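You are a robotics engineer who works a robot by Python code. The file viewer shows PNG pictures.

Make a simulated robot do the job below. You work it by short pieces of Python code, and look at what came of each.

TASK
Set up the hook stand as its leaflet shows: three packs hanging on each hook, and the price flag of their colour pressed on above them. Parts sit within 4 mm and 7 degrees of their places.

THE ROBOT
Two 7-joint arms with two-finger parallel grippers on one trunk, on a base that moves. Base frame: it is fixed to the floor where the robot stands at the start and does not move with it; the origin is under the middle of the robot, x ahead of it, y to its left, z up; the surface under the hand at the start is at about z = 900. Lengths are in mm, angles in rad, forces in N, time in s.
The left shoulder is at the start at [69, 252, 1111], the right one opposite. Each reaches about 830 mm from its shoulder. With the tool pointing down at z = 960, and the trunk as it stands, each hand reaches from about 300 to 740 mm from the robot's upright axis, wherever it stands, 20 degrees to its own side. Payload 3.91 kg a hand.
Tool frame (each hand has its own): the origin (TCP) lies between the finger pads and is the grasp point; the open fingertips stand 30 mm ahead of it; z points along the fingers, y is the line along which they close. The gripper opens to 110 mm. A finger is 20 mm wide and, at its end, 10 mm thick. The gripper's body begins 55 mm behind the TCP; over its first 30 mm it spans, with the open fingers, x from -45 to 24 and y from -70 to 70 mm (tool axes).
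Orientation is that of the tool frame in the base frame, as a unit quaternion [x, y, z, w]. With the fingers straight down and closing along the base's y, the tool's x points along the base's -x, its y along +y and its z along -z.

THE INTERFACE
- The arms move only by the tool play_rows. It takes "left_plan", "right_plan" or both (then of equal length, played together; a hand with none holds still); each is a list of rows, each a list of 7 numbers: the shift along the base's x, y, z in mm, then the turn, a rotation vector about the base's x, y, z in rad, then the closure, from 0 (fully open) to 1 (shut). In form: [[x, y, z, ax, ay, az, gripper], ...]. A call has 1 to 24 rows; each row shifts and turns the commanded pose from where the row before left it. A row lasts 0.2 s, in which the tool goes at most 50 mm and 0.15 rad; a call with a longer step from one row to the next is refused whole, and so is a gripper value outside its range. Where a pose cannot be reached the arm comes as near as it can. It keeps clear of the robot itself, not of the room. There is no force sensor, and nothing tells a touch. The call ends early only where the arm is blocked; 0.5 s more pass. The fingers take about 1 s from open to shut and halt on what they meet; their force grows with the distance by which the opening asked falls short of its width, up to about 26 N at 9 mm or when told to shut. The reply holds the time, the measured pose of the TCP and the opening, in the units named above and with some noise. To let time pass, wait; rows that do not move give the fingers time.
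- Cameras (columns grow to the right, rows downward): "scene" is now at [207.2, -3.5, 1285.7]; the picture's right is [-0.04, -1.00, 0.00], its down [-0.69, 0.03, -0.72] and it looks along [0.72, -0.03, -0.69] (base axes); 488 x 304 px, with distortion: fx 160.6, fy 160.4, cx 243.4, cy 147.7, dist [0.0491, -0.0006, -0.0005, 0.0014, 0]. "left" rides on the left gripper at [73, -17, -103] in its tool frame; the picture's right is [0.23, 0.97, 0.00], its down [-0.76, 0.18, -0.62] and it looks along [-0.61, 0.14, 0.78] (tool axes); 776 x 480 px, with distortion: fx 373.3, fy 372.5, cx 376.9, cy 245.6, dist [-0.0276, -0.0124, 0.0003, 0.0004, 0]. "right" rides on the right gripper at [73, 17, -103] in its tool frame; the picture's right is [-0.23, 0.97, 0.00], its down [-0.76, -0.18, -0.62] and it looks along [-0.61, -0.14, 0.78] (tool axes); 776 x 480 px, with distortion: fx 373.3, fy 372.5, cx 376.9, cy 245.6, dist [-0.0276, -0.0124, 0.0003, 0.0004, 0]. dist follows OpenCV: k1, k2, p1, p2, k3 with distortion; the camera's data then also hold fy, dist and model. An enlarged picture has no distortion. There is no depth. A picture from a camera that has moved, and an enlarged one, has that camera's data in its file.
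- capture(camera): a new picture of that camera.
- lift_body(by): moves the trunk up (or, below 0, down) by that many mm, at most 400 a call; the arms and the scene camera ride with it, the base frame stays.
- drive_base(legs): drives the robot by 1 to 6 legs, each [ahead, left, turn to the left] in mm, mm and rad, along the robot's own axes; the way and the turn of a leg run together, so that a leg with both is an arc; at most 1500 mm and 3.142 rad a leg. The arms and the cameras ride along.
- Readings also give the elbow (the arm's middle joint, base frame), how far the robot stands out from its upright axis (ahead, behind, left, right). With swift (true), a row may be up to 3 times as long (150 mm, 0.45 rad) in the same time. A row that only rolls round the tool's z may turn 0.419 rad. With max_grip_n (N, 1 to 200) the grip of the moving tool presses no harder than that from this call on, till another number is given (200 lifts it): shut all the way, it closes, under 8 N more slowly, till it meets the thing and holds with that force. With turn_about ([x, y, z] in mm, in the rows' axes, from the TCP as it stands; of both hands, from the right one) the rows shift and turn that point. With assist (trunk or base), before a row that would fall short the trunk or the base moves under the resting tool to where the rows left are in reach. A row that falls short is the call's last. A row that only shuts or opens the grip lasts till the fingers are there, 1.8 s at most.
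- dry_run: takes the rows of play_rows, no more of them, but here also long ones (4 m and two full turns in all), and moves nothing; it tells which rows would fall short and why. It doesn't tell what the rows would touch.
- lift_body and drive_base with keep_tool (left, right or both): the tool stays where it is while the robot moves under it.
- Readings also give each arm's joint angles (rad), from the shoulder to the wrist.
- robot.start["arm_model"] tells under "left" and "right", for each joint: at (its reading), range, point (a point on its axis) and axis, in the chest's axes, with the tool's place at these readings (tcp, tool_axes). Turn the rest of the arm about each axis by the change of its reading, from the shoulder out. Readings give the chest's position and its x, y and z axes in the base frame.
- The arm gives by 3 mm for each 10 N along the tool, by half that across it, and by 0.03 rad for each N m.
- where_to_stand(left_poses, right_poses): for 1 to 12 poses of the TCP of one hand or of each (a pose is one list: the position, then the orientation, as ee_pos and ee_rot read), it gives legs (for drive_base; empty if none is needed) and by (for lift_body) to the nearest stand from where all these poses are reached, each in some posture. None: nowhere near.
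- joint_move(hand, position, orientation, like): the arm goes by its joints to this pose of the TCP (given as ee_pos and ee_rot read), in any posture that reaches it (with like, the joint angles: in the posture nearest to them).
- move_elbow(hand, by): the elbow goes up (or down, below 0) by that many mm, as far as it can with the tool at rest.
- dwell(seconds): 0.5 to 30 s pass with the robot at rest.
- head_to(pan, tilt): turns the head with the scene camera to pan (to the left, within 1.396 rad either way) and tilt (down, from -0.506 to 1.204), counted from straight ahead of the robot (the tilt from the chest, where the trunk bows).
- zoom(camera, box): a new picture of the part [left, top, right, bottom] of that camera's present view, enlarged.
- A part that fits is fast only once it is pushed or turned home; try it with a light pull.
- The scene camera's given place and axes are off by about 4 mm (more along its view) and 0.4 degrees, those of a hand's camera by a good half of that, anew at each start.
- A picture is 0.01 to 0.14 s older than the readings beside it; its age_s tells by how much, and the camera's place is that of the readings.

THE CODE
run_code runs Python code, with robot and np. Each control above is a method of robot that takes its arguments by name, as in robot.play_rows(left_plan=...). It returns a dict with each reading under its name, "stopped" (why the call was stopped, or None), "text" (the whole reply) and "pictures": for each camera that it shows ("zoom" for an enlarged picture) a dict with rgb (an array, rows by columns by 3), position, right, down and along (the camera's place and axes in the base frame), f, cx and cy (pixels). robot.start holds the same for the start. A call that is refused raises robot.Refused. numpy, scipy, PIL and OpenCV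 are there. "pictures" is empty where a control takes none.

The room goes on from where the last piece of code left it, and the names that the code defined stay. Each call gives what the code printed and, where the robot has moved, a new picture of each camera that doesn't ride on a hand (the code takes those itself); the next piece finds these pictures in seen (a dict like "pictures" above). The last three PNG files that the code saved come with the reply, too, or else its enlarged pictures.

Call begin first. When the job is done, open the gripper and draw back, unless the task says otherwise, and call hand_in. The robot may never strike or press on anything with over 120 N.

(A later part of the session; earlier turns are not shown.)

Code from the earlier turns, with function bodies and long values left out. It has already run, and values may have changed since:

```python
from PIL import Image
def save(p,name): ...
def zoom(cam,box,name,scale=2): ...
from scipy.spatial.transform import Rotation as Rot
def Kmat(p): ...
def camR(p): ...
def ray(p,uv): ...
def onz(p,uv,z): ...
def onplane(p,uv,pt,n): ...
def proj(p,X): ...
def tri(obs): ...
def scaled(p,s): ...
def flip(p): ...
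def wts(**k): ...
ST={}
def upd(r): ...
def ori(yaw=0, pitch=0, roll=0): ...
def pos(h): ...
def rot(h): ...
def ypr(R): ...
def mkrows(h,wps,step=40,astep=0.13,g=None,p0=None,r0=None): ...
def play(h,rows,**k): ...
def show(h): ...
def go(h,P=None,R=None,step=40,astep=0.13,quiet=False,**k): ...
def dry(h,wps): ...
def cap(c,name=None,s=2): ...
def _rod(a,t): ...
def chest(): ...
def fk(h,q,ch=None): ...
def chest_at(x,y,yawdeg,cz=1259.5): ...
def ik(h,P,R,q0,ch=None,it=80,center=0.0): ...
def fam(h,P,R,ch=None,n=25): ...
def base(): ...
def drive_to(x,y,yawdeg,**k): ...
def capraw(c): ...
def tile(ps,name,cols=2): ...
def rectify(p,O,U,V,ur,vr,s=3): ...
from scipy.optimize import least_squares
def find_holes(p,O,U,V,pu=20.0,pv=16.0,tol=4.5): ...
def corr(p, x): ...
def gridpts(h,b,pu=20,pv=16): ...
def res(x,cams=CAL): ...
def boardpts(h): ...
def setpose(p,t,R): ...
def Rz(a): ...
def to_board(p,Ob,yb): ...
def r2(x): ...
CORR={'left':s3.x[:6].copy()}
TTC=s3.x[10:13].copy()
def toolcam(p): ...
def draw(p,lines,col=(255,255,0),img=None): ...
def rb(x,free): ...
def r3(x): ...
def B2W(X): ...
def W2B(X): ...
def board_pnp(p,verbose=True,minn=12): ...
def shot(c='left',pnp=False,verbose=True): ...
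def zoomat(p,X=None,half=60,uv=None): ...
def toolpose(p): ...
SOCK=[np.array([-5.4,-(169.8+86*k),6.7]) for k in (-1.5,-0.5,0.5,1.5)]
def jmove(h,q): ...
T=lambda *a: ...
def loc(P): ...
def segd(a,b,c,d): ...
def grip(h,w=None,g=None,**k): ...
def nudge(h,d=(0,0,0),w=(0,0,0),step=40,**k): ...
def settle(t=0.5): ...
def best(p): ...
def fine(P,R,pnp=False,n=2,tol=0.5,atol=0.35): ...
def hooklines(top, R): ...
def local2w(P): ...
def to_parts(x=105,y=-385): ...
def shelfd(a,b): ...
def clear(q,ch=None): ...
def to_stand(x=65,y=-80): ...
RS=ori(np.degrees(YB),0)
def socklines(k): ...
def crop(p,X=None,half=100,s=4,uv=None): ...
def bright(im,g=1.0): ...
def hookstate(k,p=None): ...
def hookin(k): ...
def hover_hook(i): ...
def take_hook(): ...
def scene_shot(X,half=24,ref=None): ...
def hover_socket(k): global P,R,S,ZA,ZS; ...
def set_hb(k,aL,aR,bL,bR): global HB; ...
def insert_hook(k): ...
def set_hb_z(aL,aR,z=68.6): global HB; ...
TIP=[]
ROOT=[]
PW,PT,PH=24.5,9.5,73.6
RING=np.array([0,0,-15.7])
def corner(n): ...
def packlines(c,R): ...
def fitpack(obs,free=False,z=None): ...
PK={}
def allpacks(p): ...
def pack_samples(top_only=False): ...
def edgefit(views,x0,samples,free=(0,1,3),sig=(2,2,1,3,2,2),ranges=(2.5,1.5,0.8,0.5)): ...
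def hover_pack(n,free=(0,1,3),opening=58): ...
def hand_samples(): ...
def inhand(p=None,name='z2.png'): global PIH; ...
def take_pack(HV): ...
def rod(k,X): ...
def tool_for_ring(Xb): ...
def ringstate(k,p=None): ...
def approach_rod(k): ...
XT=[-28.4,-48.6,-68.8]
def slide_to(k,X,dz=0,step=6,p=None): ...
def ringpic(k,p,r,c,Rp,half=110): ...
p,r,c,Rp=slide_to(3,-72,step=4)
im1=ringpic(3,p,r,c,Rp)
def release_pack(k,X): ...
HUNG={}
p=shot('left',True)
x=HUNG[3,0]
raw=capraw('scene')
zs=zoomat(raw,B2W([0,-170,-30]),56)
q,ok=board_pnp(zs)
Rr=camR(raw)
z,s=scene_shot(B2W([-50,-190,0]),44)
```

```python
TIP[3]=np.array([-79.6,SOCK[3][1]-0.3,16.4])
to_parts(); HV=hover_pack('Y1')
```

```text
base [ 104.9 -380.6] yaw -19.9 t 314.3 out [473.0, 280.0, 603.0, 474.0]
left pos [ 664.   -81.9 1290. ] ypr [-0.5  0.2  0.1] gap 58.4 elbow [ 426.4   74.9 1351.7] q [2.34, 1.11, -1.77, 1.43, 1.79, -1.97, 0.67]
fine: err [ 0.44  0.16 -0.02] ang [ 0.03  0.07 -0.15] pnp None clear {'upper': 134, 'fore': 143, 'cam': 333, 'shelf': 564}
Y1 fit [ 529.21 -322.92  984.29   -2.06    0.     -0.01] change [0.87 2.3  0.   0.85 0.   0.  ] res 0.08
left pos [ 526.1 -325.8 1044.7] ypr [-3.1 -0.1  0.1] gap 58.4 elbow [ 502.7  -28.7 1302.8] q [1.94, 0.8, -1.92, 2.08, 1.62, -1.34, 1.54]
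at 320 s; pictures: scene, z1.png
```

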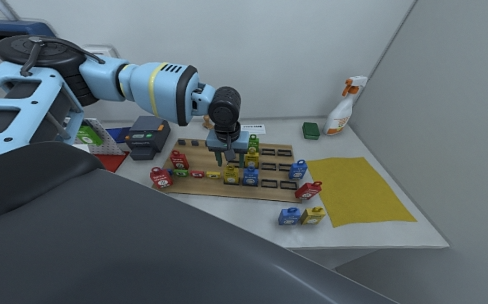

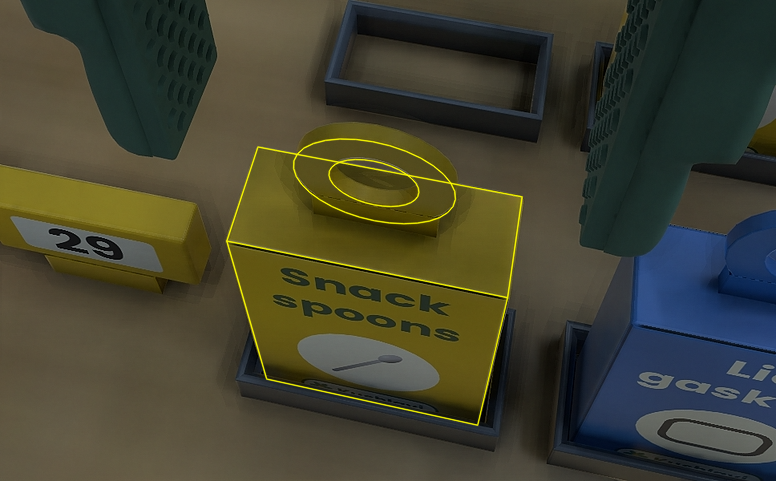

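```python
def fetch(HV,k):
    take_pack(HV)
    assert 46<ST['left_finger_gap']<50
    to_stand(); approach_rod(k)
fetch(HV,2)
```

```text
clear {'upper': 113, 'fore': 121, 'cam': 338, 'shelf': 568}
gap 48.6
left pos [ 525.8 -324.  1114.3] ypr [-2.2  0.3  0. ] gap 48.4 elbow [ 492.1  -17.1 1331.9] q [2.06, 0.82, -1.84, 2.08, 1.77, -1.45, 1.53]
in hand [  2.86   0.51 -10.13   0.03  -0.39  -0.18] change [-0.14 -0.14 -0.13  0.03 -0.39 -0.18] res 0.05
base [ 61.7 -79. ] yaw -19.9 t 332.2 out [472.0, 280.0, 603.0, 475.0]
left pos [ 623.9  224.1 1288.1] ypr [ 0.3 -0.   0. ] gap 48.4 elbow [ 385.9  376.9 1351.3] q [2.33, 1.12, -1.76, 1.43, 1.79, -1.97, 0.68]
{'upper': 156, 'fore': 150, 'cam': 163, 'shelf': 207}
{'upper': 153, 'fore': 124, 'cam': 91, 'shelf': 208}
fine: err [-0.41 -0.1  -0.31] ang [ 0.07 -0.16 -0.25] pnp True clear {'upper': 151, 'fore': 102, 'cam': 52, 'shelf': 208}
ring X -89.4 off rod [-0.03 -0.82] ypr [-0.34  0.16  0.07] pnp True {'upper': 151, 'fore': 102, 'cam': 52, 'shelf': 208}
at 339 s; pictures: scene, z2.png, t.png
```

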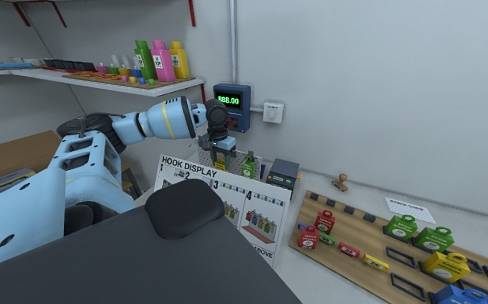

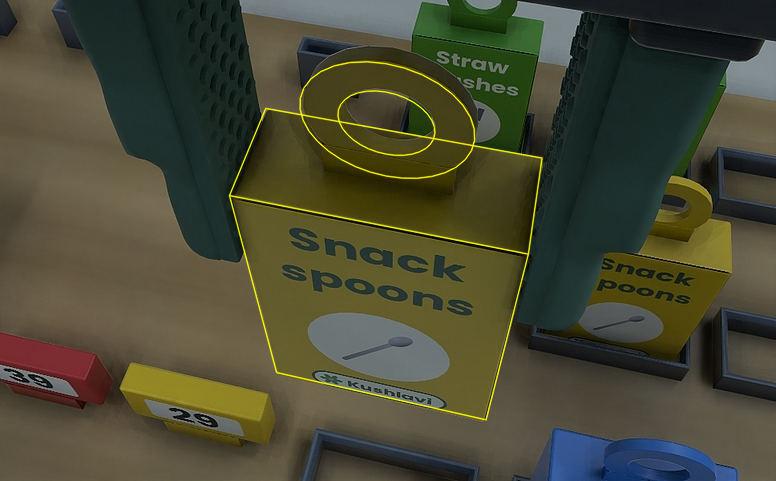

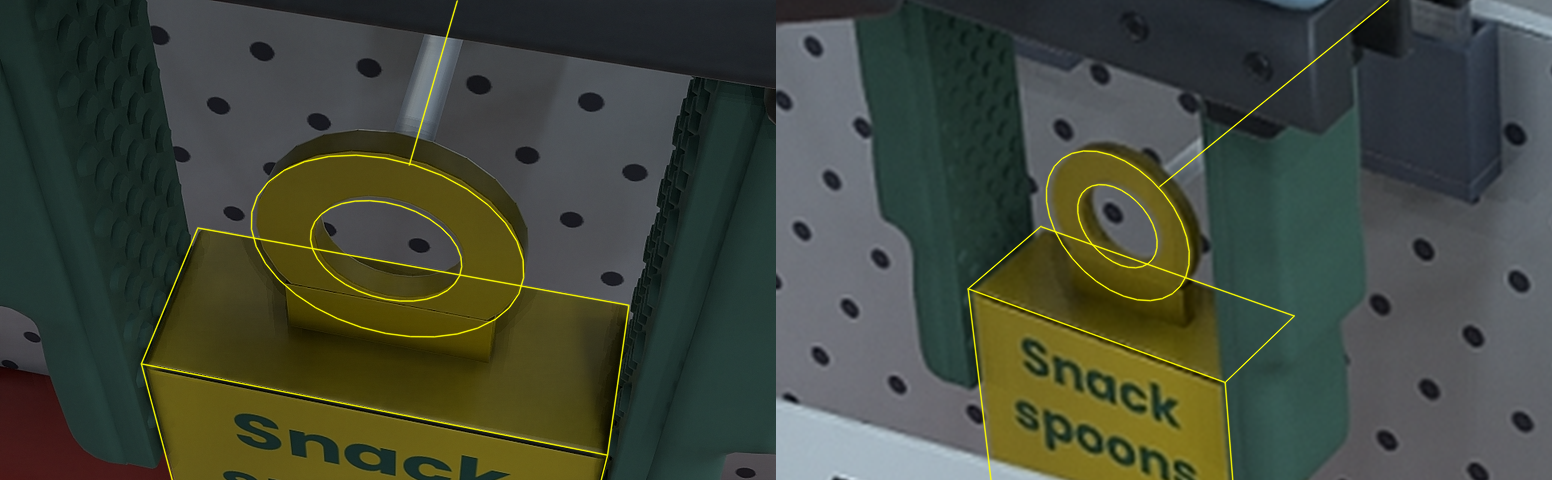

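```python
def approach_rod(k):
    G,R=tool_for_ring(rod(k,-80)+[-17,0,0])
    go('left',[G[0]+15,min(G[1],380),1235],R,quiet=True); go('left',[G[0],G[1],1215],R,quiet=True); print(clear(ST['left_joint angles']))
    go('left',G+[0,0,50],R,quiet=True,step=25); cl=clear(ST['left_joint angles']); print(cl)
    if min(cl['upper'],cl['fore'])<130: upd(robot.move_elbow(hand='left',by=45)); print('elbow up',clear(ST['left_joint angles']))
    go('left',G,R,quiet=True,step=15)
    G,R=tool_for_ring(rod(k,-80)+[-9,0,0]); p=fine(G,R,pnp=True); p,r,c,Rp=ringstate(k,p)
    L=packlines(c,Rp)+[B2W([ROOT[k],TIP[k]])]
    z=zoomat(p,B2W(r),110); zs,s=scene_shot(B2W(r+[10,0,-10]),30); zs=crop(zs,B2W(r+[10,0,-10]),(388,240),1)
    tile([draw(z,L)[:480],draw(zs,L)],'t.png')
def hang(k,j):
    p,r,c,Rp=slide_to(k,-73,step=4); assert np.abs(r-rod(k,r[0])).max()<2
    Image.fromarray(ringpic(k,p,r,c,Rp)).save('t.png')
    HUNG[k,j]=release_pack(k,XT[j]); import shutil; shutil.copy('z1.png','h.png')
    go('left',[600,min(pos('left')[1],370),1215],RS,quiet=True)
hang(2,0); to_parts(); HV=hover_pack('B1')
```

```text
ring X -72.7 off rod [-0.61 -0.26] ypr [-0.33  0.15  0.08] pnp True {'upper': 143, 'fore': 103, 'cam': 66, 'shelf': 202}
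ring X -28.3 off rod [ 0.21 -0.07] ypr [-0.33  0.14  0.08] pnp True {'upper': 131, 'fore': 110, 'cam': 106, 'shelf': 192}
ring X -28.2 off rod [ 0.13 -4.38] ypr [-0.34  0.13  0.06] pnp True {'upper': 130, 'fore': 108, 'cam': 105, 'shelf': 193}
hangs: ring [-28.81  -0.41   9.23] body centre X -28.7 ypr [-0.51  0.08  0.11] res 0.04
base [ 105.9 -384.6] yaw -20.0 t 354.3 out [471.0, 280.0, 604.0, 475.0]
left pos [ 665.   -84.7 1288.4] ypr [0.  0.1 0.1] gap 58.5 elbow [ 426.6   71.  1356.9] q [2.36, 1.12, -1.8, 1.44, 1.81, -1.96, 0.68]
fine: err [ 0.84  0.66 -0.13] ang [-0.02  0.03 -0.03] pnp None clear {'upper': 167, 'fore': 182, 'cam': 400, 'shelf': 632}
B1 fit [ 526.65 -393.31  984.15   -1.85   -0.      0.  ] change [0.27 0.   0.   0.22 0.   0.  ] res 0.07
left pos [ 522.9 -392.8 1043. ] ypr [-2.1 -0.1 -0. ] gap 58.5 elbow [ 523.3  -97.4 1314.1] q [1.95, 0.59, -1.93, 1.96, 1.67, -1.29, 1.63]
at 362 s; pictures: scene, t.png, h.png, z1.png
```

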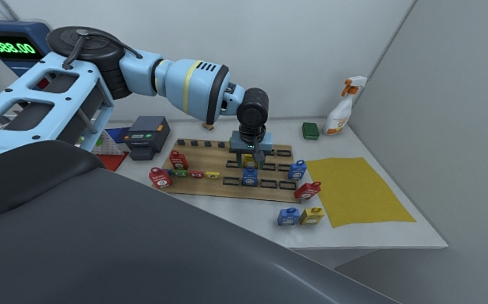

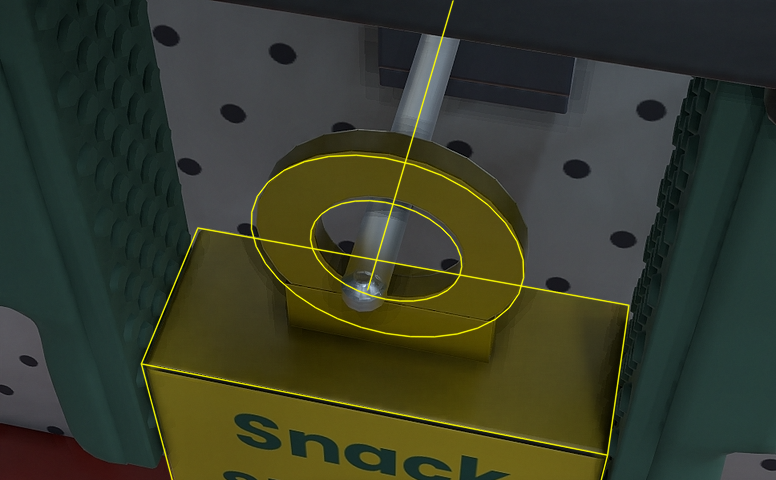

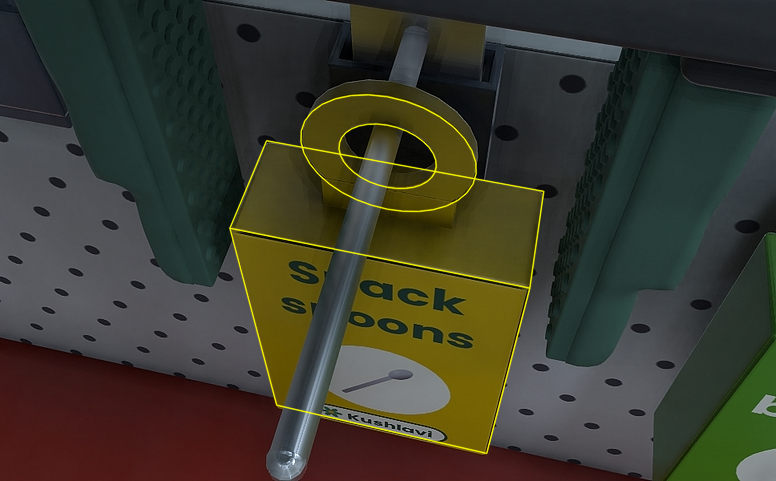

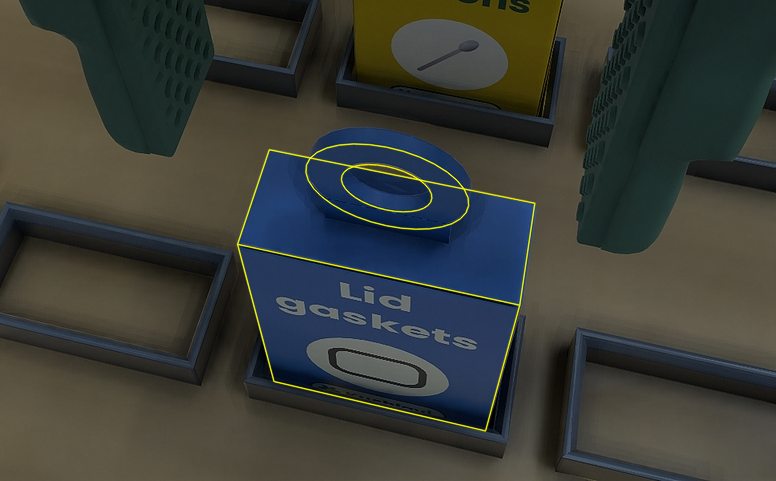

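```python
fetch(HV,1)
```

```text
clear {'upper': 154, 'fore': 167, 'cam': 408, 'shelf': 640}
gap 48.5
left pos [ 523.4 -394.4 1113.4] ypr [-1.6 -0.   0. ] gap 48.3 elbow [ 514.   -89.7 1346.4] q [2.06, 0.61, -1.85, 1.95, 1.81, -1.4, 1.6]
in hand [ 1.93  0.22 -7.09  0.05  0.85  0.25] change [-1.07 -0.43  2.91  0.05  0.85  0.25] res 0.07
base [ 60.2 -74.3] yaw -20.0 t 374.3 out [473.0, 280.0, 603.0, 474.0]
left pos [ 624.5  221.3 1289.8] ypr [-0.2 -0.2  0.2] gap 48.3 elbow [ 391.2  374.7 1355.7] q [2.33, 1.11, -1.77, 1.42, 1.8, -1.97, 0.68]
{'upper': 169, 'fore': 156, 'cam': 175, 'shelf': 161}
{'upper': 167, 'fore': 116, 'cam': 99, 'shelf': 165}
elbow up {'upper': 197, 'fore': 141, 'cam': 99, 'shelf': 164}
fine: err [0.08 0.43 0.25] ang [-0.06 -0.33 -0.18] pnp True clear {'upper': 191, 'fore': 111, 'cam': 65, 'shelf': 161}
ring X -89.0 off rod [ 0.5  -0.23] ypr [-0.26  0.34 -0.06] pnp True {'upper': 191, 'fore': 111, 'cam': 65, 'shelf': 161}
at 387 s; pictures: scene, z2.png, t.png
```

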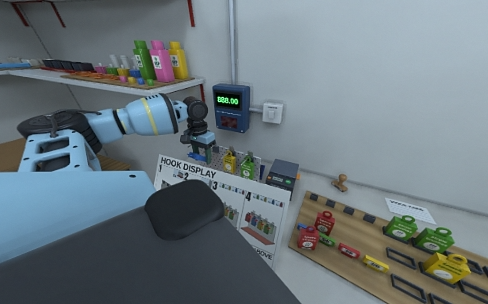

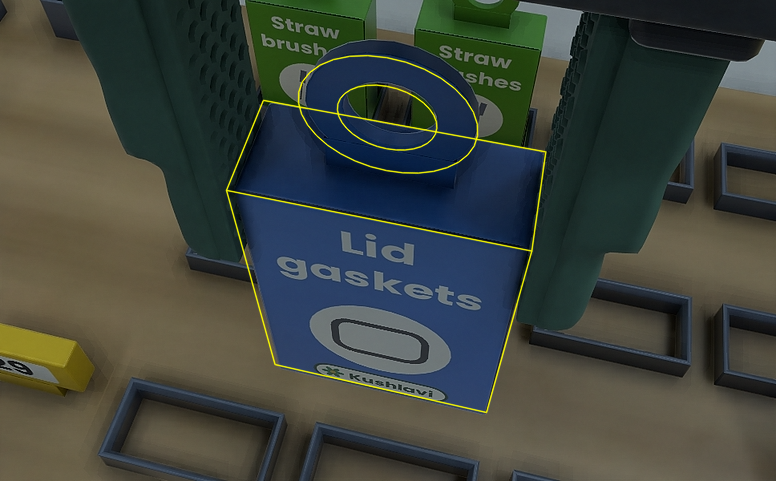

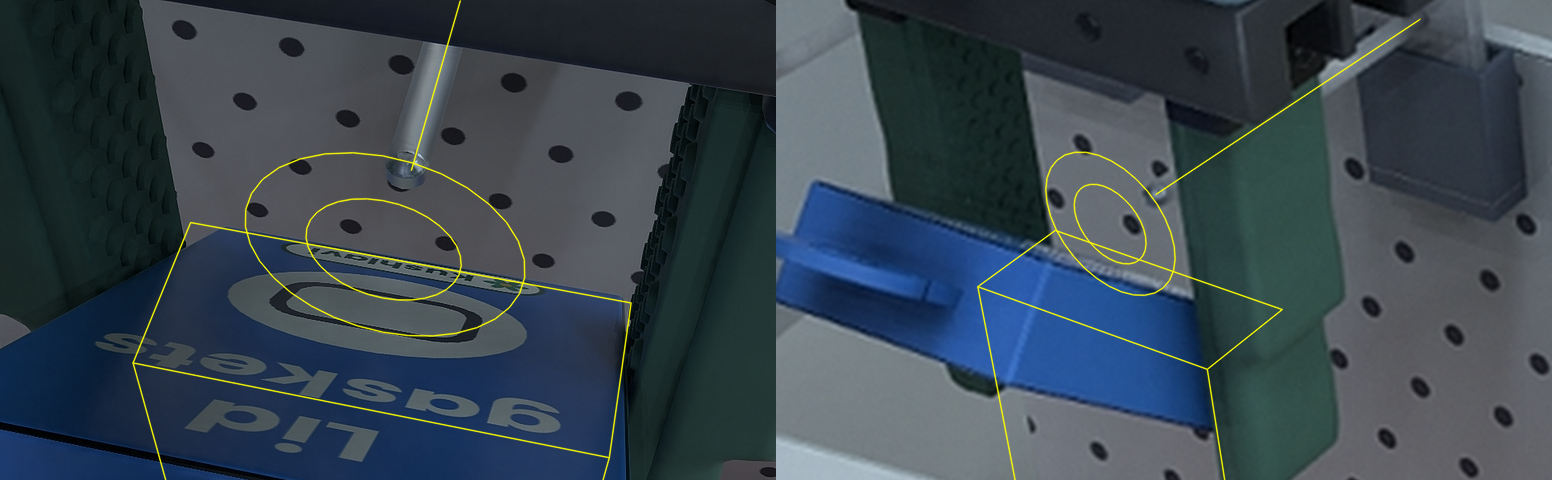

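```python
show('left'); p=shot('left',True); save(scaled(p,2),'l.png'); XL=scaled(p,2); P,R=best(p); print(P,ypr(R))
z,s=scene_shot(P+[0,0,0],46); save(z,'z1.png'); XS=z
```

```text
left pos [ 549.9  358.5 1095.4] ypr [-0.2 -0.5 -0.2] gap 48.5 elbow [ 261.5  471.  1277.5] q [1.21, 1.7, -1.04, 1.8, 1.65, -1.59, 0.47]
pnp n 24 shift [ 0.59 -0.07  1.1 ] rms 0.05
[ 549.   358.  1095.1] [-0.3 -0.5 -0.3]
at 387 s; pictures: l.png, z1.png
```

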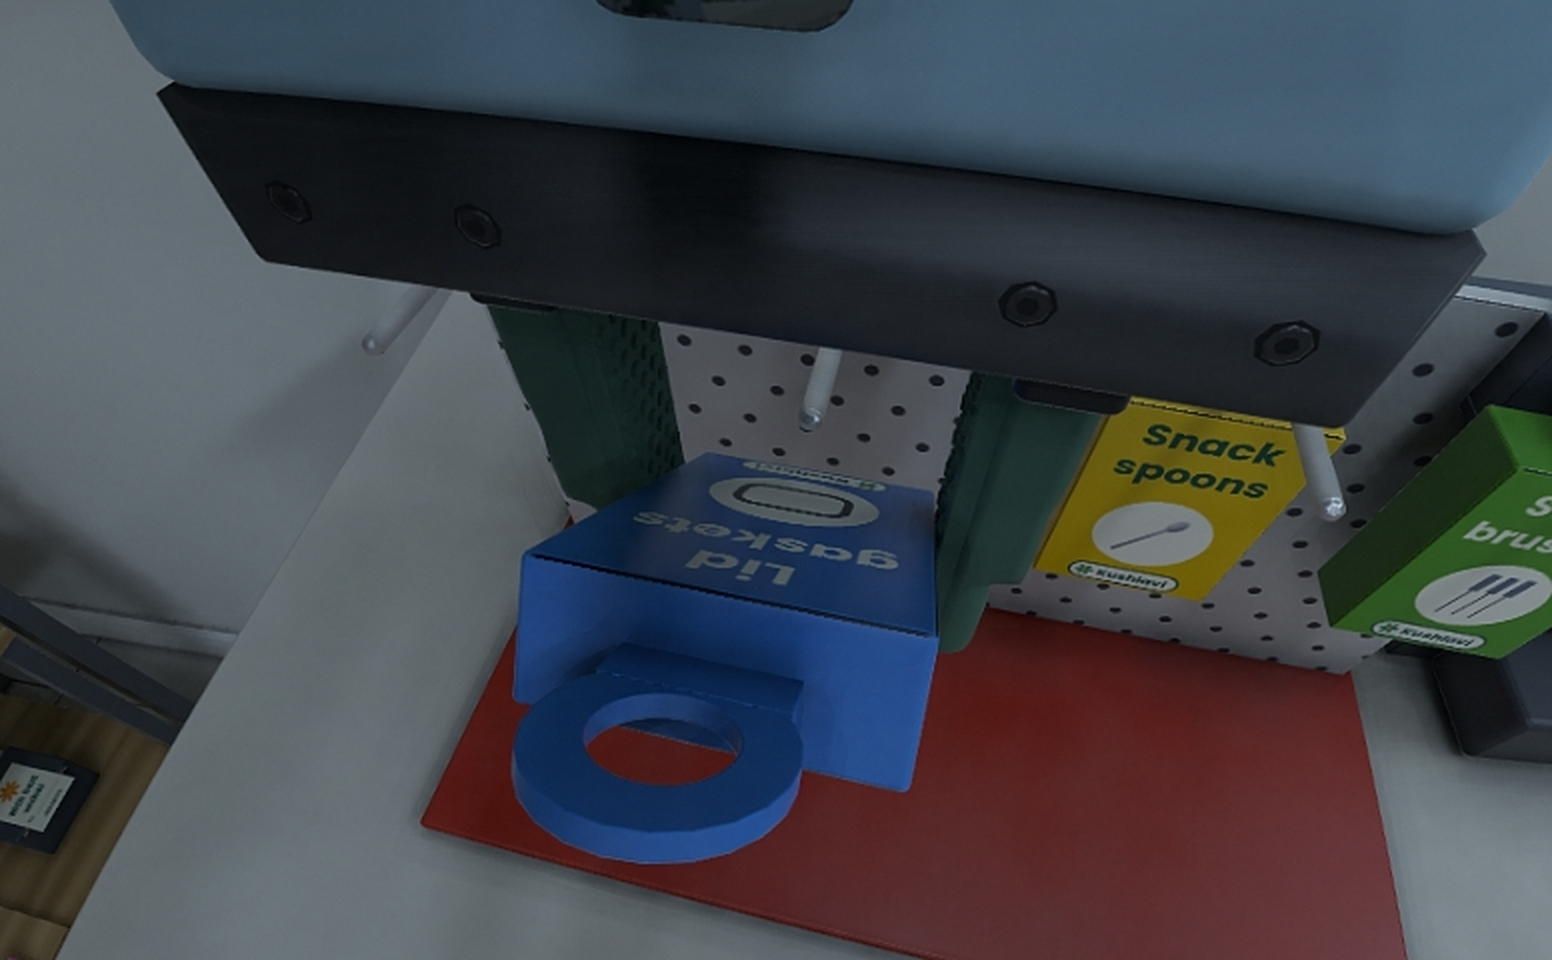

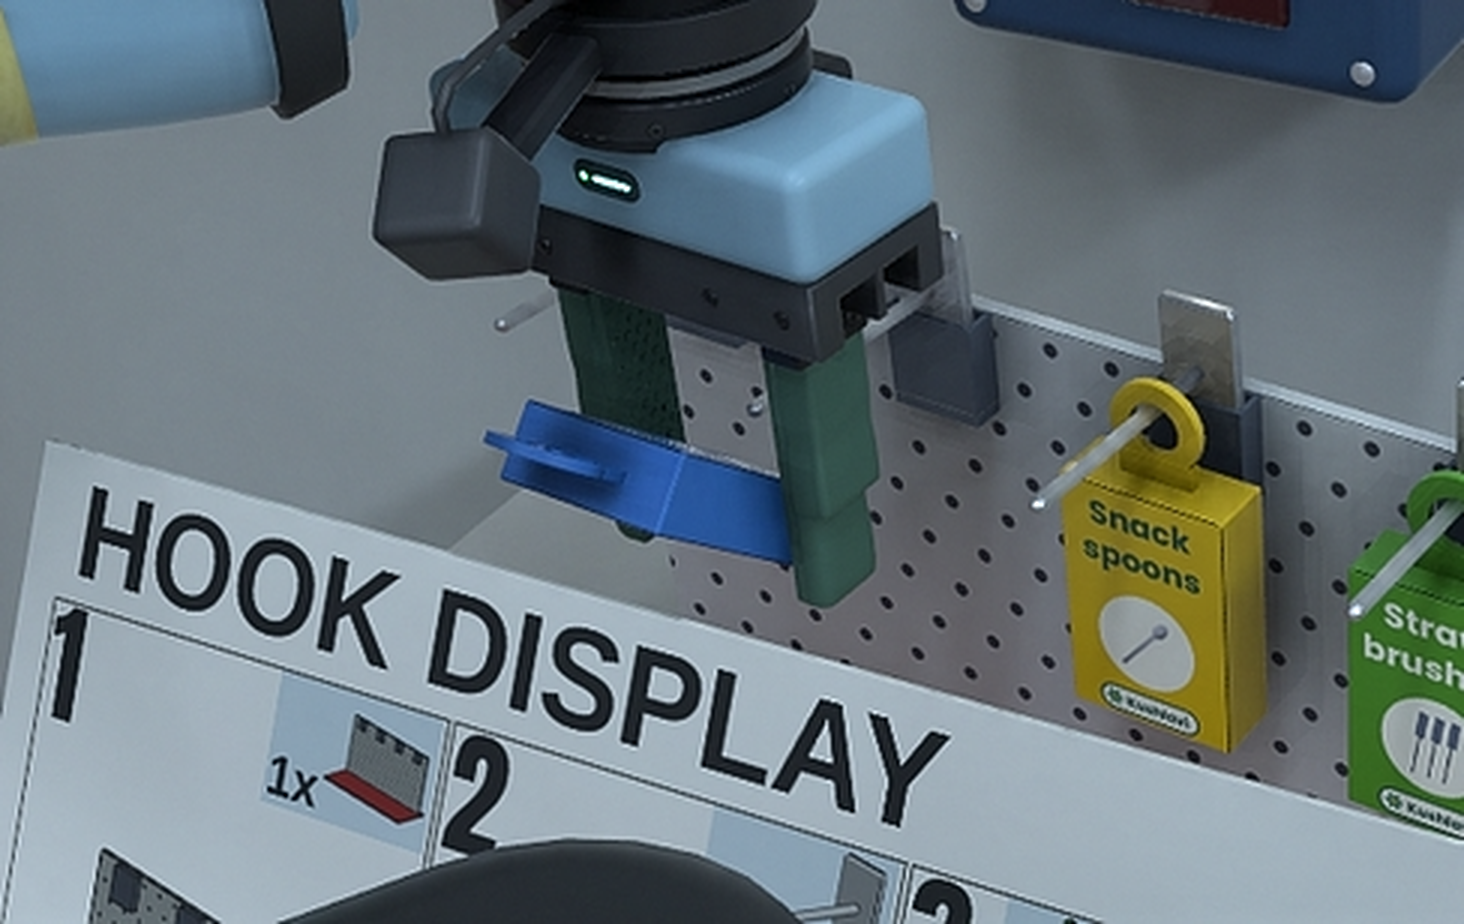

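```python
obs=[(XL,dict(TBL=(524,552),TBR=(938,636),TFL=(513,700),TFR=(910,793),BBL=(706,452),BBR=(934,490))),(XS,dict(TBL=(528,401),TBR=(689,448),TFR=(660,536),TFL=(500,487)))]
def f(x):
    Rp=ori(*x[3:]); r=[]
    for p,d in obs:
        X=x[:3]+Rp.apply(np.array([corner(n) for n in d])); r+=list(((proj(p,X)-np.array(list(d.values())))*np.linalg.norm(X-p['position'],axis=1)[:,None]/p['f']).ravel())
    return np.array(r)
s_=least_squares(f,np.r_[P+[-45,0,25],0,50,0]); x=s_.x; print(x,np.sqrt(np.mean(s_.fun**2)))
Rp=ori(*x[3:]); PIH=(R.inv().apply(x[:3]-P),R.inv()*Rp); print('in tool',PIH[0])
for n in ('BBL','BFL','TBL','TFL'): print(n,'tool',PIH[0]+PIH[1].apply(corner(n)),'board',W2B(x[:3]+Rp.apply(corner(n))))
for t in [(10,0,30),(-10,0,30),(-45,0,-55),(24,0,-55),(-45,0,-85),TTC,(0,0,0)]: print(t,'in pack frame',PIH[1].inv().apply(np.array(t)-PIH[0]))
```

```text
[ 506.6  358.4 1118.     0.4   49.5   -1.4] 0.6397563823394338
in tool [ 42.7   0.1 -22.5]
BBL tool [-19.5  24.5  17.9] board [ -71.3 -102.6  -10.1]
BFL tool [-7.3 24.1 32.5] board [ -83.6 -103.1  -24.6]
TBL tool [ 36.9  24.8 -29.3] board [-127.2 -101.9   37.7]
TFL tool [ 49.1  24.3 -14.8] board [-139.6 -102.4   23.2]
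(10, 0, 30) in pack frame [19.3  0.6 58.8]
(-10, 0, 30) in pack frame [ 6.4  0.3 74.1]
(-45, 0, -55) in pack frame [-81.2  -1.8  46.3]
(24, 0, -55) in pack frame [-36.8  -0.9  -6.6]
(-45, 0, -85) in pack frame [-104.1   -2.4   27. ]
[  74.8  -17.3 -105.3] in pack frame [-42.3 -18.6 -77.8]
(0, 0, 0) in pack frame [-10.1  -0.1  47.2]
at 387 s; pictures: none, as the robot has not moved
```

```python
nudge('left',[-20,0,0],step=5); settle(); show('left')
for i in range(4):
    nudge('left',[0,0,35],step=7); show('left')
print(clear(ST['left_joint angles']))
settle(); p=shot('left',True); P,R=best(p)
Image.fromarray(draw(p,packlines(P+R.apply(PIH[0]),R*PIH[1]))).save('l.png')
chP=chest_at(105,-400,-20)
for yaw in (20,40,60,80):
    Rp=ori(yaw); Rt=Rp*PIH[1].inv(); c=np.array([400,-400,978]); G=c-Rt.apply(PIH[0])
    q,e,mg,pts=ik('left',G,Rt,[2.0,0.6,-1.85,1.95,1.8,-1.4,1.6],chP,it=120,center=0.3); q2,e2_,mg2,_=ik('left',c+[0,0,10],Rp,[2.0,0.6,-1.85,1.95,1.8,-1.4,1.6],chP)
    print(yaw,round(e,4),np.round(q,2).tolist(),'elbow',pts[3],'wrist',pts[5],clear(q,chP),'| regrasp',round(e2_,4),np.round(q2,2).tolist())
```

```text
left pos [ 528.5  356.9 1093.6] ypr [-0.2 -0.6 -0.2] gap 48.5 elbow [ 247.5  475.  1285.7] q [1.2, 1.76, -1.06, 1.88, 1.67, -1.55, 0.48]
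left pos [ 528.9  356.6 1127.9] ypr [-0.2 -0.5 -0.2] gap 48.5 elbow [ 246.3  476.1 1288.3] q [1.23, 1.75, -0.98, 1.87, 1.7, -1.66, 0.49]
left pos [ 528.5  357.2 1164.1] ypr [-0.2 -0.5 -0.2] gap 48.5 elbow [ 255.   475.2 1286.6] q [1.26, 1.73, -0.89, 1.84, 1.71, -1.78, 0.49]
left pos [ 528.1  357.1 1198.5] ypr [-0.2 -0.5 -0.2] gap 48.5 elbow [ 263.5  472.8 1284.6] q [1.29, 1.69, -0.79, 1.8, 1.72, -1.91, 0.5]
left pos [ 528.8  358.6 1233.1] ypr [-0.3 -0.6 -0.2] gap 48.5 elbow [ 274.3  465.8 1290.9] q [0.97, 1.66, -0.38, 1.75, 1.74, -2.01, 0.5]
{'upper': 190, 'fore': 172, 'cam': 173, 'shelf': 167}
pnp n 12 shift [0.6  1.35 1.1 ] rms 0.07
20 0.0 [1.05, 0.73, -1.33, 1.81, 1.93, -1.39, 1.6] elbow [ 469.8  -55.  1097. ] wrist [ 547.7 -350.3 1052.9] {'upper': 82, 'fore': 86, 'cam': 412, 'shelf': 628} | regrasp 0.0 [1.88, 0.5, -2.02, 2.3, 1.43, -1.2, 2.5]
40 0.0 [0.86, 0.85, -1.16, 1.97, 1.81, -1.19, 1.86] elbow [ 435.3   -8.1 1082.8] wrist [ 521.8 -302.8 1052.9] {'upper': 84, 'fore': 89, 'cam': 396, 'shelf': 594} | regrasp 0.0 [1.89, 0.49, -2.03, 2.3, 1.43, -1.19, 2.85]
60 0.0 [0.74, 0.97, -1.12, 2.14, 1.62, -0.9, 2.17] elbow [ 409.3   30.8 1089.8] wrist [ 481.3 -267.1 1052.9] {'upper': 90, 'fore': 91, 'cam': 383, 'shelf': 561} | regrasp 0.0477 [1.23, 0.57, -1.37, 2.3, 1.22, -1.78, 3.0]
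80 0.0 [0.02, 0.51, -0.28, 2.29, 1.11, -1.34, 2.36] elbow [243.1 -20.7 960. ] wrist [ 430.9 -247.3 1052.9] {'upper': 260, 'fore': 237, 'cam': 373, 'shelf': 713} | regrasp 0.2664 [0.83, 0.42, -0.97, 2.31, 0.98, -2.01, 3.0]
at 395 s; pictures: scene, l.png
```

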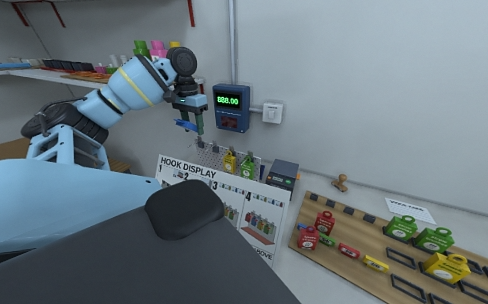

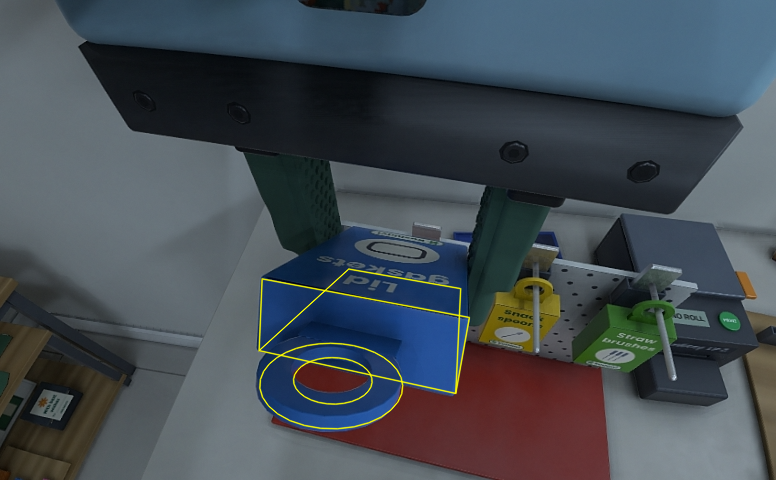

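```python
q0=np.array(ST['left_joint angles']); q0[5]=max(q0[5],-2.0); q1=np.array([2.33,1.11,-1.77,1.42,1.8,-1.93,0.68])
for t in np.linspace(0,1,7):
    q=q0+(q1-q0)*t; P_,R_,pts,_=fk('left',q); print(P_,ypr(Rot.from_matrix(R_)),pts[3],clear(q))
```

```text
[ 531.8  355.5 1234.8] [-0.3  0.  -0.6] [ 275.4  466.  1291.3] {'upper': 189, 'fore': 172, 'cam': 174, 'shelf': 167}
[ 550.3  336.1 1215.2] [ 0.1 -1.6 -6. ] [ 296.9  458.6 1270.6] {'upper': 159, 'fore': 144, 'cam': 164, 'shelf': 161}
[ 571.2  307.8 1206.7] [-0.5 -2.9 -9.3] [ 323.3  445.3 1261.9] {'upper': 131, 'fore': 123, 'cam': 167, 'shelf': 166}
[ 591.6  276.2 1210.3] [ -1.5  -3.4 -10.3] [ 350.2  428.  1266.8] {'upper': 115, 'fore': 114, 'cam': 180, 'shelf': 177}
[ 609.5  247.1 1225.7] [-2.3 -3.1 -9.1] [ 373.1  409.  1285.2] {'upper': 120, 'fore': 120, 'cam': 200, 'shelf': 189}
[ 623.8  225.4 1251.9] [-2.1 -1.6 -6. ] [ 388.   390.1 1315.3] {'upper': 146, 'fore': 147, 'cam': 225, 'shelf': 201}
[ 633.5  215.1 1288.1] [ 0.1  1.3 -1.6] [ 391.6  373.3 1354.1] {'upper': 180, 'fore': 185, 'cam': 253, 'shelf': 215}
at 395 s; pictures: none, as the robot has not moved
```

```python
for t in (0.33,0.66,1): jmove('left',q0+(q1-q0)*t)
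drive_to(105,-420,-20); upd(robot.head_to(pan=0.3,tilt=0.85)); show('left')
q=np.array(ST['left_joint angles'])
for c,yaw in [([410,-400,978],30),([430,-420,978],20),([440,-400,978],30),([440,-400,978],10)]:
    Rp=ori(yaw); Rt=Rp*PIH[1].inv(); c=np.array(c,float); G=c-Rt.apply(PIH[0]); qq=q.copy()
    Pm=np.array([520,-380,1150.]); path=[(pos('left')+(Pm-pos('left'))*t,ori(yaw*t,-25*t)) for t in np.linspace(0,1,8)]+[(Pm+(G-Pm)*t,ori(yaw,-25-25*min(1,1.5*t))) for t in np.linspace(0,1,10)]
    for P_,R_ in path: qq,e,mg,pts=ik('left',P_,R_,qq)
    P_,R_,pts,_=fk('left',qq); cam=P_+R_@TTC
    print(c,yaw,round(e,4),np.round(qq,2).tolist(),'elbow',pts[3],'wrist',pts[5],clear(qq),'cam-forearm %.0f'%segd(cam,cam,pts[3],pts[5]))
```

```text
left pos [ 570.4  308.5 1207.5] ypr [-0.7 -2.6 -9.2] gap 48.5 elbow [ 320.5  445.  1256.1] q [1.4, 1.47, -0.8, 1.64, 1.75, -1.99, 0.57]
left pos [ 609.4  248.  1221.3] ypr [-2.4 -3.4 -9.1] gap 48.5 elbow [ 375.6  406.9 1277.2] q [1.84, 1.29, -1.25, 1.53, 1.77, -1.96, 0.62]
left pos [ 634.   214.8 1284.7] ypr [ 0.1  1.1 -1.4] gap 48.5 elbow [ 387.7  372.  1365.9] q [2.42, 1.09, -1.92, 1.42, 1.85, -1.88, 0.67]
base [ 108.2 -424.2] yaw -19.8 t 403.6 out [482.0, 280.0, 603.0, 475.0]
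left pos [ 679.9 -130.1 1283.9] ypr [ 0.2  1.  -1.4] gap 48.5 elbow [ 432.2   31.5 1364. ] q [2.42, 1.09, -1.92, 1.42, 1.85, -1.88, 0.67]
[ 410. -400.  978.] 30 0.0 [1.57, 0.82, -2.04, 1.91, 2.31, -0.9, 1.44] elbow [ 506.8  -58.3 1208.3] wrist [ 544.9 -322.2 1052.9] {'upper': 79, 'fore': 81, 'cam': 403, 'shelf': 603} cam-forearm 114
[ 430. -420.  978.] 20 0.0 [1.57, 0.68, -2.01, 1.73, 2.36, -1.07, 1.31] elbow [ 521.9 -103.9 1205.1] wrist [ 576.4 -366.8 1052.9] {'upper': 117, 'fore': 121, 'cam': 430, 'shelf': 648} cam-forearm 114
[ 440. -400.  978.] 30 0.0 [1.57, 0.81, -2.01, 1.8, 2.35, -0.98, 1.38] elbow [ 508.9  -63.5 1207.8] wrist [ 574.9 -322.2 1052.9] {'upper': 83, 'fore': 85, 'cam': 403, 'shelf': 608} cam-forearm 114
[ 440. -400.  978.] 10 0.0 [1.58, 0.65, -2.02, 1.65, 2.35, -1.23, 1.18] elbow [ 525.1 -115.  1207.9] wrist [ 593.4 -373.1 1053. ] {'upper': 128, 'fore': 132, 'cam': 419, 'shelf': 658} cam-forearm 114
at 405 s; pictures: scene
```

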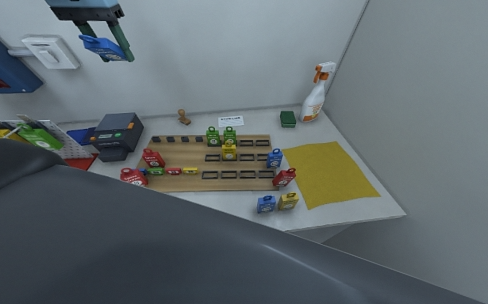

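```python
Rp=ori(5); Rt=Rp*PIH[1].inv(); cput=np.array([405,-410,976.3]); G=cput-Rt.apply(PIH[0])
dry('left',[([560,-400,1170],ori(0,-15)),(G+[30,0,150],Rt),(G+[0,0,2],Rt)])
go('left',[560,-400,1170],ori(0,-15)); print(clear(ST['left_joint angles']))
go('left',G+[20,0,150],Rt,astep=0.08); print(clear(ST['left_joint angles']))
go('left',G+[0,0,80],Rt,step=15); print(clear(ST['left_joint angles'])); settle()
p=shot('left'); P,R=best(p); s=shot('scene'); z=zoomat(s,P+[30,0,0],90); 
tile([draw(p,packlines(P+R.apply(PIH[0]),R*PIH[1]))],'l.png',1); Image.fromarray(draw(scaled(z,2),packlines(P+R.apply(PIH[0]),R*PIH[1]))).save('z1.png')
```

```text
every row is in reach
left pos [ 559.9 -399.2 1169.3] ypr [  0.1 -14.8  -0.1] gap 48.5 elbow [ 507.5 -105.9 1367.9] q [2.14, 0.65, -1.88, 1.7, 2.15, -1.56, 1.32]
{'upper': 211, 'fore': 227, 'cam': 430, 'shelf': 645}
left pos [ 435.7 -408.6 1078.8] ypr [  3.4 -50.1  -0. ] gap 48.5 elbow [ 522.6 -108.3 1281.4] q [1.84, 0.68, -1.9, 1.84, 2.49, -1.42, 1.35]
{'upper': 157, 'fore': 164, 'cam': 418, 'shelf': 644}
left pos [ 413.4 -409.2 1009.8] ypr [  3.6 -50.1  -0.1] gap 48.5 elbow [ 526.7 -114.  1247.2] q [1.72, 0.65, -1.96, 1.85, 2.38, -1.29, 1.31]
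{'upper': 145, 'fore': 150, 'cam': 419, 'shelf': 655}
at 411 s; pictures: scene, l.png, z1.png
```

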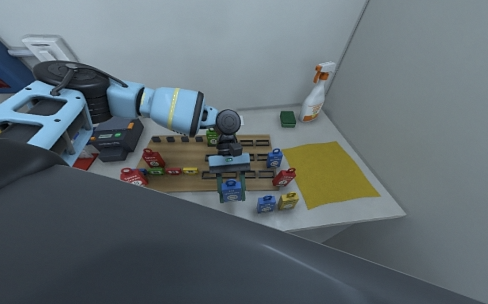

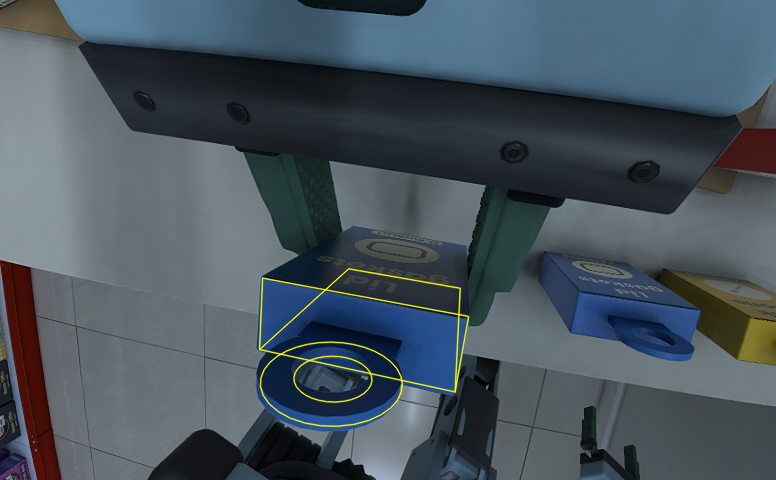

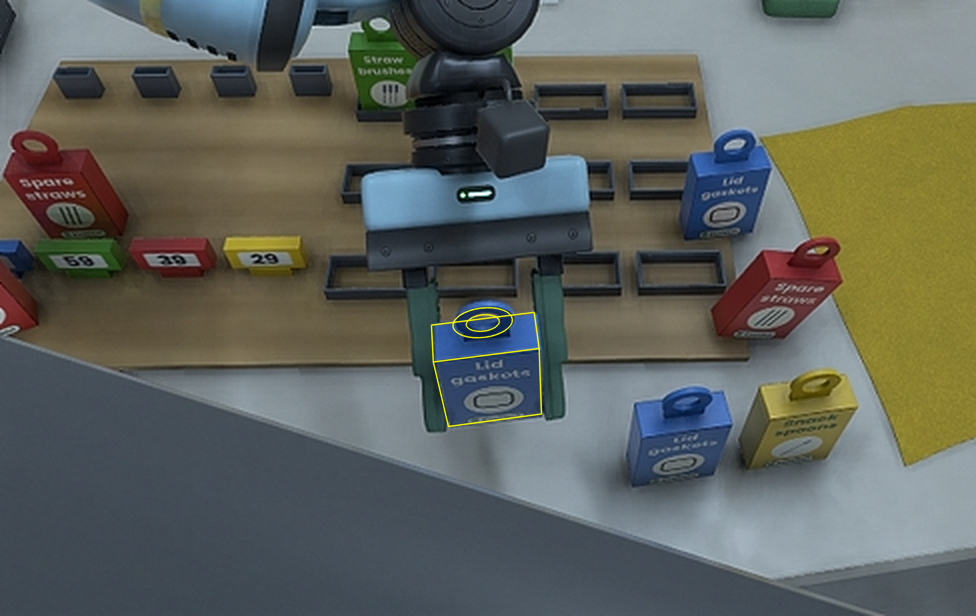

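```python
nudge('left',[-12,0,0]); nudge('left',[0,0,-65],step=10); settle()
def packnow():
    p=shot('left'); P,R=best(p); c=P+R.apply(PIH[0]); Rp=R*PIH[1]
    print('bottom',c+Rp.apply([0,0,PH]),'ypr',ypr(Rp),'tipz %.1f'%(P+R.apply([-10,0,30]))[2],clear(ST['left_joint angles'])); return c,Rp,p
c,Rp,p=packnow(); nudge('left',[0,0,905.5-(c[2]-PH)],step=4); settle(); packnow()
for i in range(3): nudge('left',[0,0,-1.3]); settle(); c,Rp,p=packnow()
s=shot('scene'); z=zoomat(s,c+[20,0,-30],50); save(scaled(z,2),'z1.png')
```

```text
bottom [ 392.2 -410.1  918. ] ypr [4.8 0.1 0.2] tipz 917.5 {'upper': 144, 'fore': 150, 'cam': 431, 'shelf': 674}
bottom [ 390.7 -410.6  906.6] ypr [4.8 0.  0.2] tipz 906.1 {'upper': 143, 'fore': 149, 'cam': 434, 'shelf': 677}
bottom [ 392.9 -410.7  905.2] ypr [4.8 0.1 0.2] tipz 904.7 {'upper': 144, 'fore': 150, 'cam': 435, 'shelf': 678}
bottom [ 391.9 -410.1  904.4] ypr [4.8 0.  0.2] tipz 903.9 {'upper': 143, 'fore': 149, 'cam': 435, 'shelf': 678}
bottom [ 391.5 -411.1  903.2] ypr [4.8 0.  0.2] tipz 902.6 {'upper': 143, 'fore': 149, 'cam': 435, 'shelf': 678}
at 419 s; pictures: scene, z1.png
```

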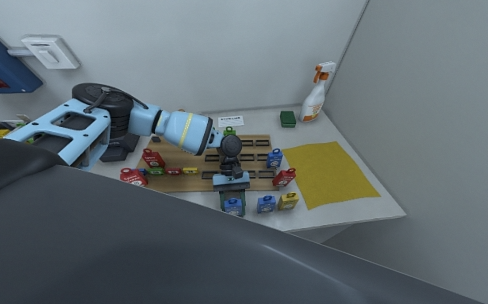

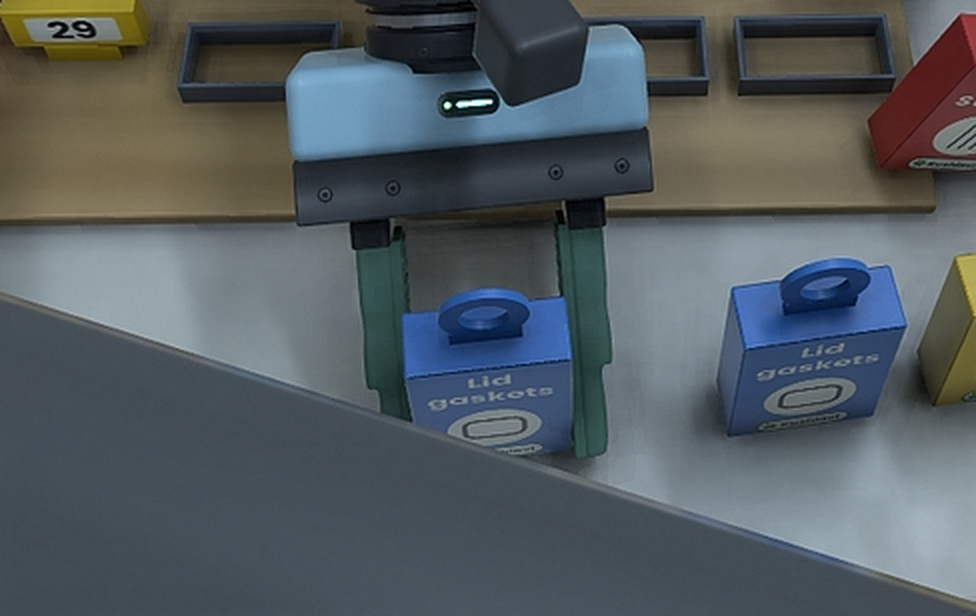

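```python
nudge('left',[0,0,-1.6]); settle(); c,Rp,p=packnow()
grip('left',62); settle(1); nudge('left',[0,0,30],step=10); nudge('left',[10,0,110],step=30)
go('left',[430,-410,1130],ori(5)); 
PK['B1']=np.r_[c[:2],976.3,ypr(Rp)[0],0,0]; HV=hover_pack('B1')
```

```text
bottom [ 392.  -410.   900.1] ypr [4.8 0.  0.2] tipz 899.5 {'upper': 144, 'fore': 150, 'cam': 436, 'shelf': 679}
left pos [ 429.3 -410.5 1126.9] ypr [ 5.  -0.1 -0.1] gap 62.8 elbow [ 491.9 -122.  1414. ] q [2.31, 0.58, -1.99, 2.27, 1.93, -1.21, 1.96]
fine: err [-0.61 -0.34  0.82] ang [ 0.12 -0.05  0.2 ] pnp None clear {'upper': 246, 'fore': 274, 'cam': 452, 'shelf': 712}
B1 fit [ 391.12 -409.95  976.3     3.82    0.      0.  ] change [-0.92  0.35  0.   -0.98  0.    0.  ] res 0.03
left pos [ 389.  -411.  1036.9] ypr [5.  0.1 0.1] gap 57.7 elbow [ 515.7 -170.9 1377.5] q [2.17, 0.44, -2.12, 2.39, 1.63, -1.05, 2.25]
at 430 s; pictures: scene, z1.png
```

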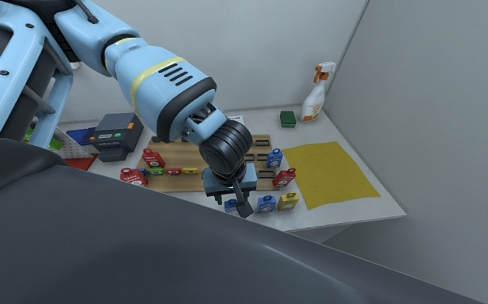

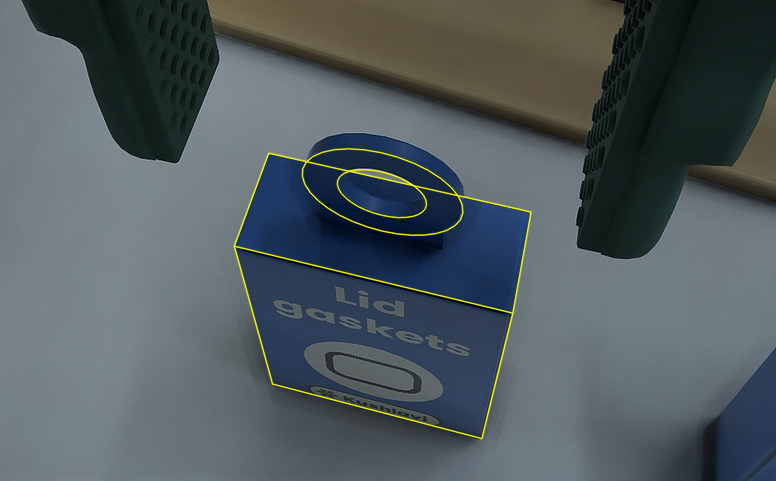

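```python
_=take_pack(HV)
qc=np.array([2.33,1.11,-1.77,1.42,1.8,-1.97,0.68])
for b in [(65,-80,-20),(60,-95,-8),(50,-100,0),(50,-130,0),(40,-100,5)]:
    ch=chest_at(*b); print(b)
    for k in (0,1,3):
        qq=qc.copy(); o=[]
        for P_ in ([560,B2W(SOCK[k])[1],1215],[537,B2W(SOCK[k])[1],1097],[610,B2W(SOCK[k])[1],1090]):
            qq,e,mg,pts=ik('left',P_,ori(0,0),qq,ch); cl=clear(qq,ch); o.append('q2 %.2f m%.2f e%.3f u%d f%d s%d'%(qq[1],mg,e,cl['upper'],cl['fore'],cl['shelf']))
        print('  ',k,' | '.join(o))
```

```text
clear {'upper': 239, 'fore': 265, 'cam': 456, 'shelf': 730}
gap 48.6
left pos [ 388.2 -411.1 1107.1] ypr [3.7 0.1 0.2] gap 48.6 elbow [ 492.8 -145.6 1418.5] q [2.3, 0.5, -2.0, 2.38, 1.87, -1.14, 2.11]
in hand [  3.26   0.34 -11.17  -0.14  -0.61  -0.23] change [ 0.26 -0.31 -1.17 -0.14 -0.61 -0.23] res 0.11
(65, -80, -20)
   0 q2 1.61 m0.00 e0.065 u163 f147 s92 | q2 1.80 m0.24 e0.000 u195 f103 s94 | q2 1.57 m0.37 e0.000 u147 f104 s94
   1 q2 1.57 m0.00 e0.013 u157 f142 s159 | q2 1.74 m0.25 e0.000 u179 f90 s167 | q2 1.52 m0.39 e0.000 u141 f100 s151
   3 q2 1.29 m0.17 e0.000 u153 f153 s212 | q2 1.40 m0.42 e0.000 u128 f112 s216 | q2 1.25 m0.48 e0.000 u124 f119 s205
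(60, -95, -8)
   0 q2 1.25 m0.15 e0.000 u209 f184 s94 | q2 1.41 m0.41 e0.000 u216 f120 s94 | q2 1.15 m0.48 e0.000 u160 f116 s101
   1 q2 1.22 m0.17 e0.000 u205 f182 s167 | q2 1.36 m0.42 e0.000 u205 f114 s170 | q2 1.13 m0.49 e0.000 u160 f117 s163
   3 q2 0.98 m0.27 e0.000 u195 f192 s251 | q2 1.08 m0.50 e0.000 u161 f125 s247 | q2 0.91 m0.52 e0.000 u144 f126 s244
(50, -100, 0)
   0 q2 0.95 m0.22 e0.000 u222 f195 s96 | q2 1.12 m0.46 e0.000 u219 f122 s94 | q2 0.80 m0.46 e0.000 u153 f111 s103
   1 q2 0.94 m0.24 e0.000 u225 f198 s174 | q2 1.08 m0.47 e0.000 u215 f119 s174 | q2 0.83 m0.49 e0.000 u165 f117 s175
   3 q2 0.74 m0.31 e0.000 u218 f206 s280 | q2 0.84 m0.53 e0.000 u182 f127 s272 | q2 0.65 m0.53 e0.000 u156 f125 s276
(50, -130, 0)
   0 q2 0.92 m0.22 e0.000 u220 f194 s96 | q2 1.11 m0.45 e0.000 u215 f118 s94 | q2 0.71 m0.35 e0.000 u139 f106 s103
   1 q2 0.96 m0.23 e0.000 u228 f197 s178 | q2 1.10 m0.47 e0.000 u216 f119 s177 | q2 0.84 m0.49 e0.000 u166 f115 s183
   3 q2 0.79 m0.30 e0.000 u222 f206 s293 | q2 0.90 m0.52 e0.000 u190 f126 s287 | q2 0.70 m0.52 e0.000 u160 f124 s290
(40, -100, 5)
   0 q2 0.70 m0.24 e0.000 u224 f196 s96 | q2 0.91 m0.46 e0.000 u217 f120 s94 | q2 0.59 m0.43 e0.054 u158 f108 s109
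   1 q2 0.74 m0.27 e0.000 u235 f203 s178 | q2 0.89 m0.49 e0.000 u219 f121 s177 | q2 0.60 m0.48 e0.000 u164 f113 s185
   3 q2 0.57 m0.32 e0.000 u231 f211 s299 | q2 0.68 m0.54 e0.000 u195 f128 s289 | q2 0.46 m0.52 e0.000 u163 f122 s299
at 436 s; pictures: scene, z2.png
```

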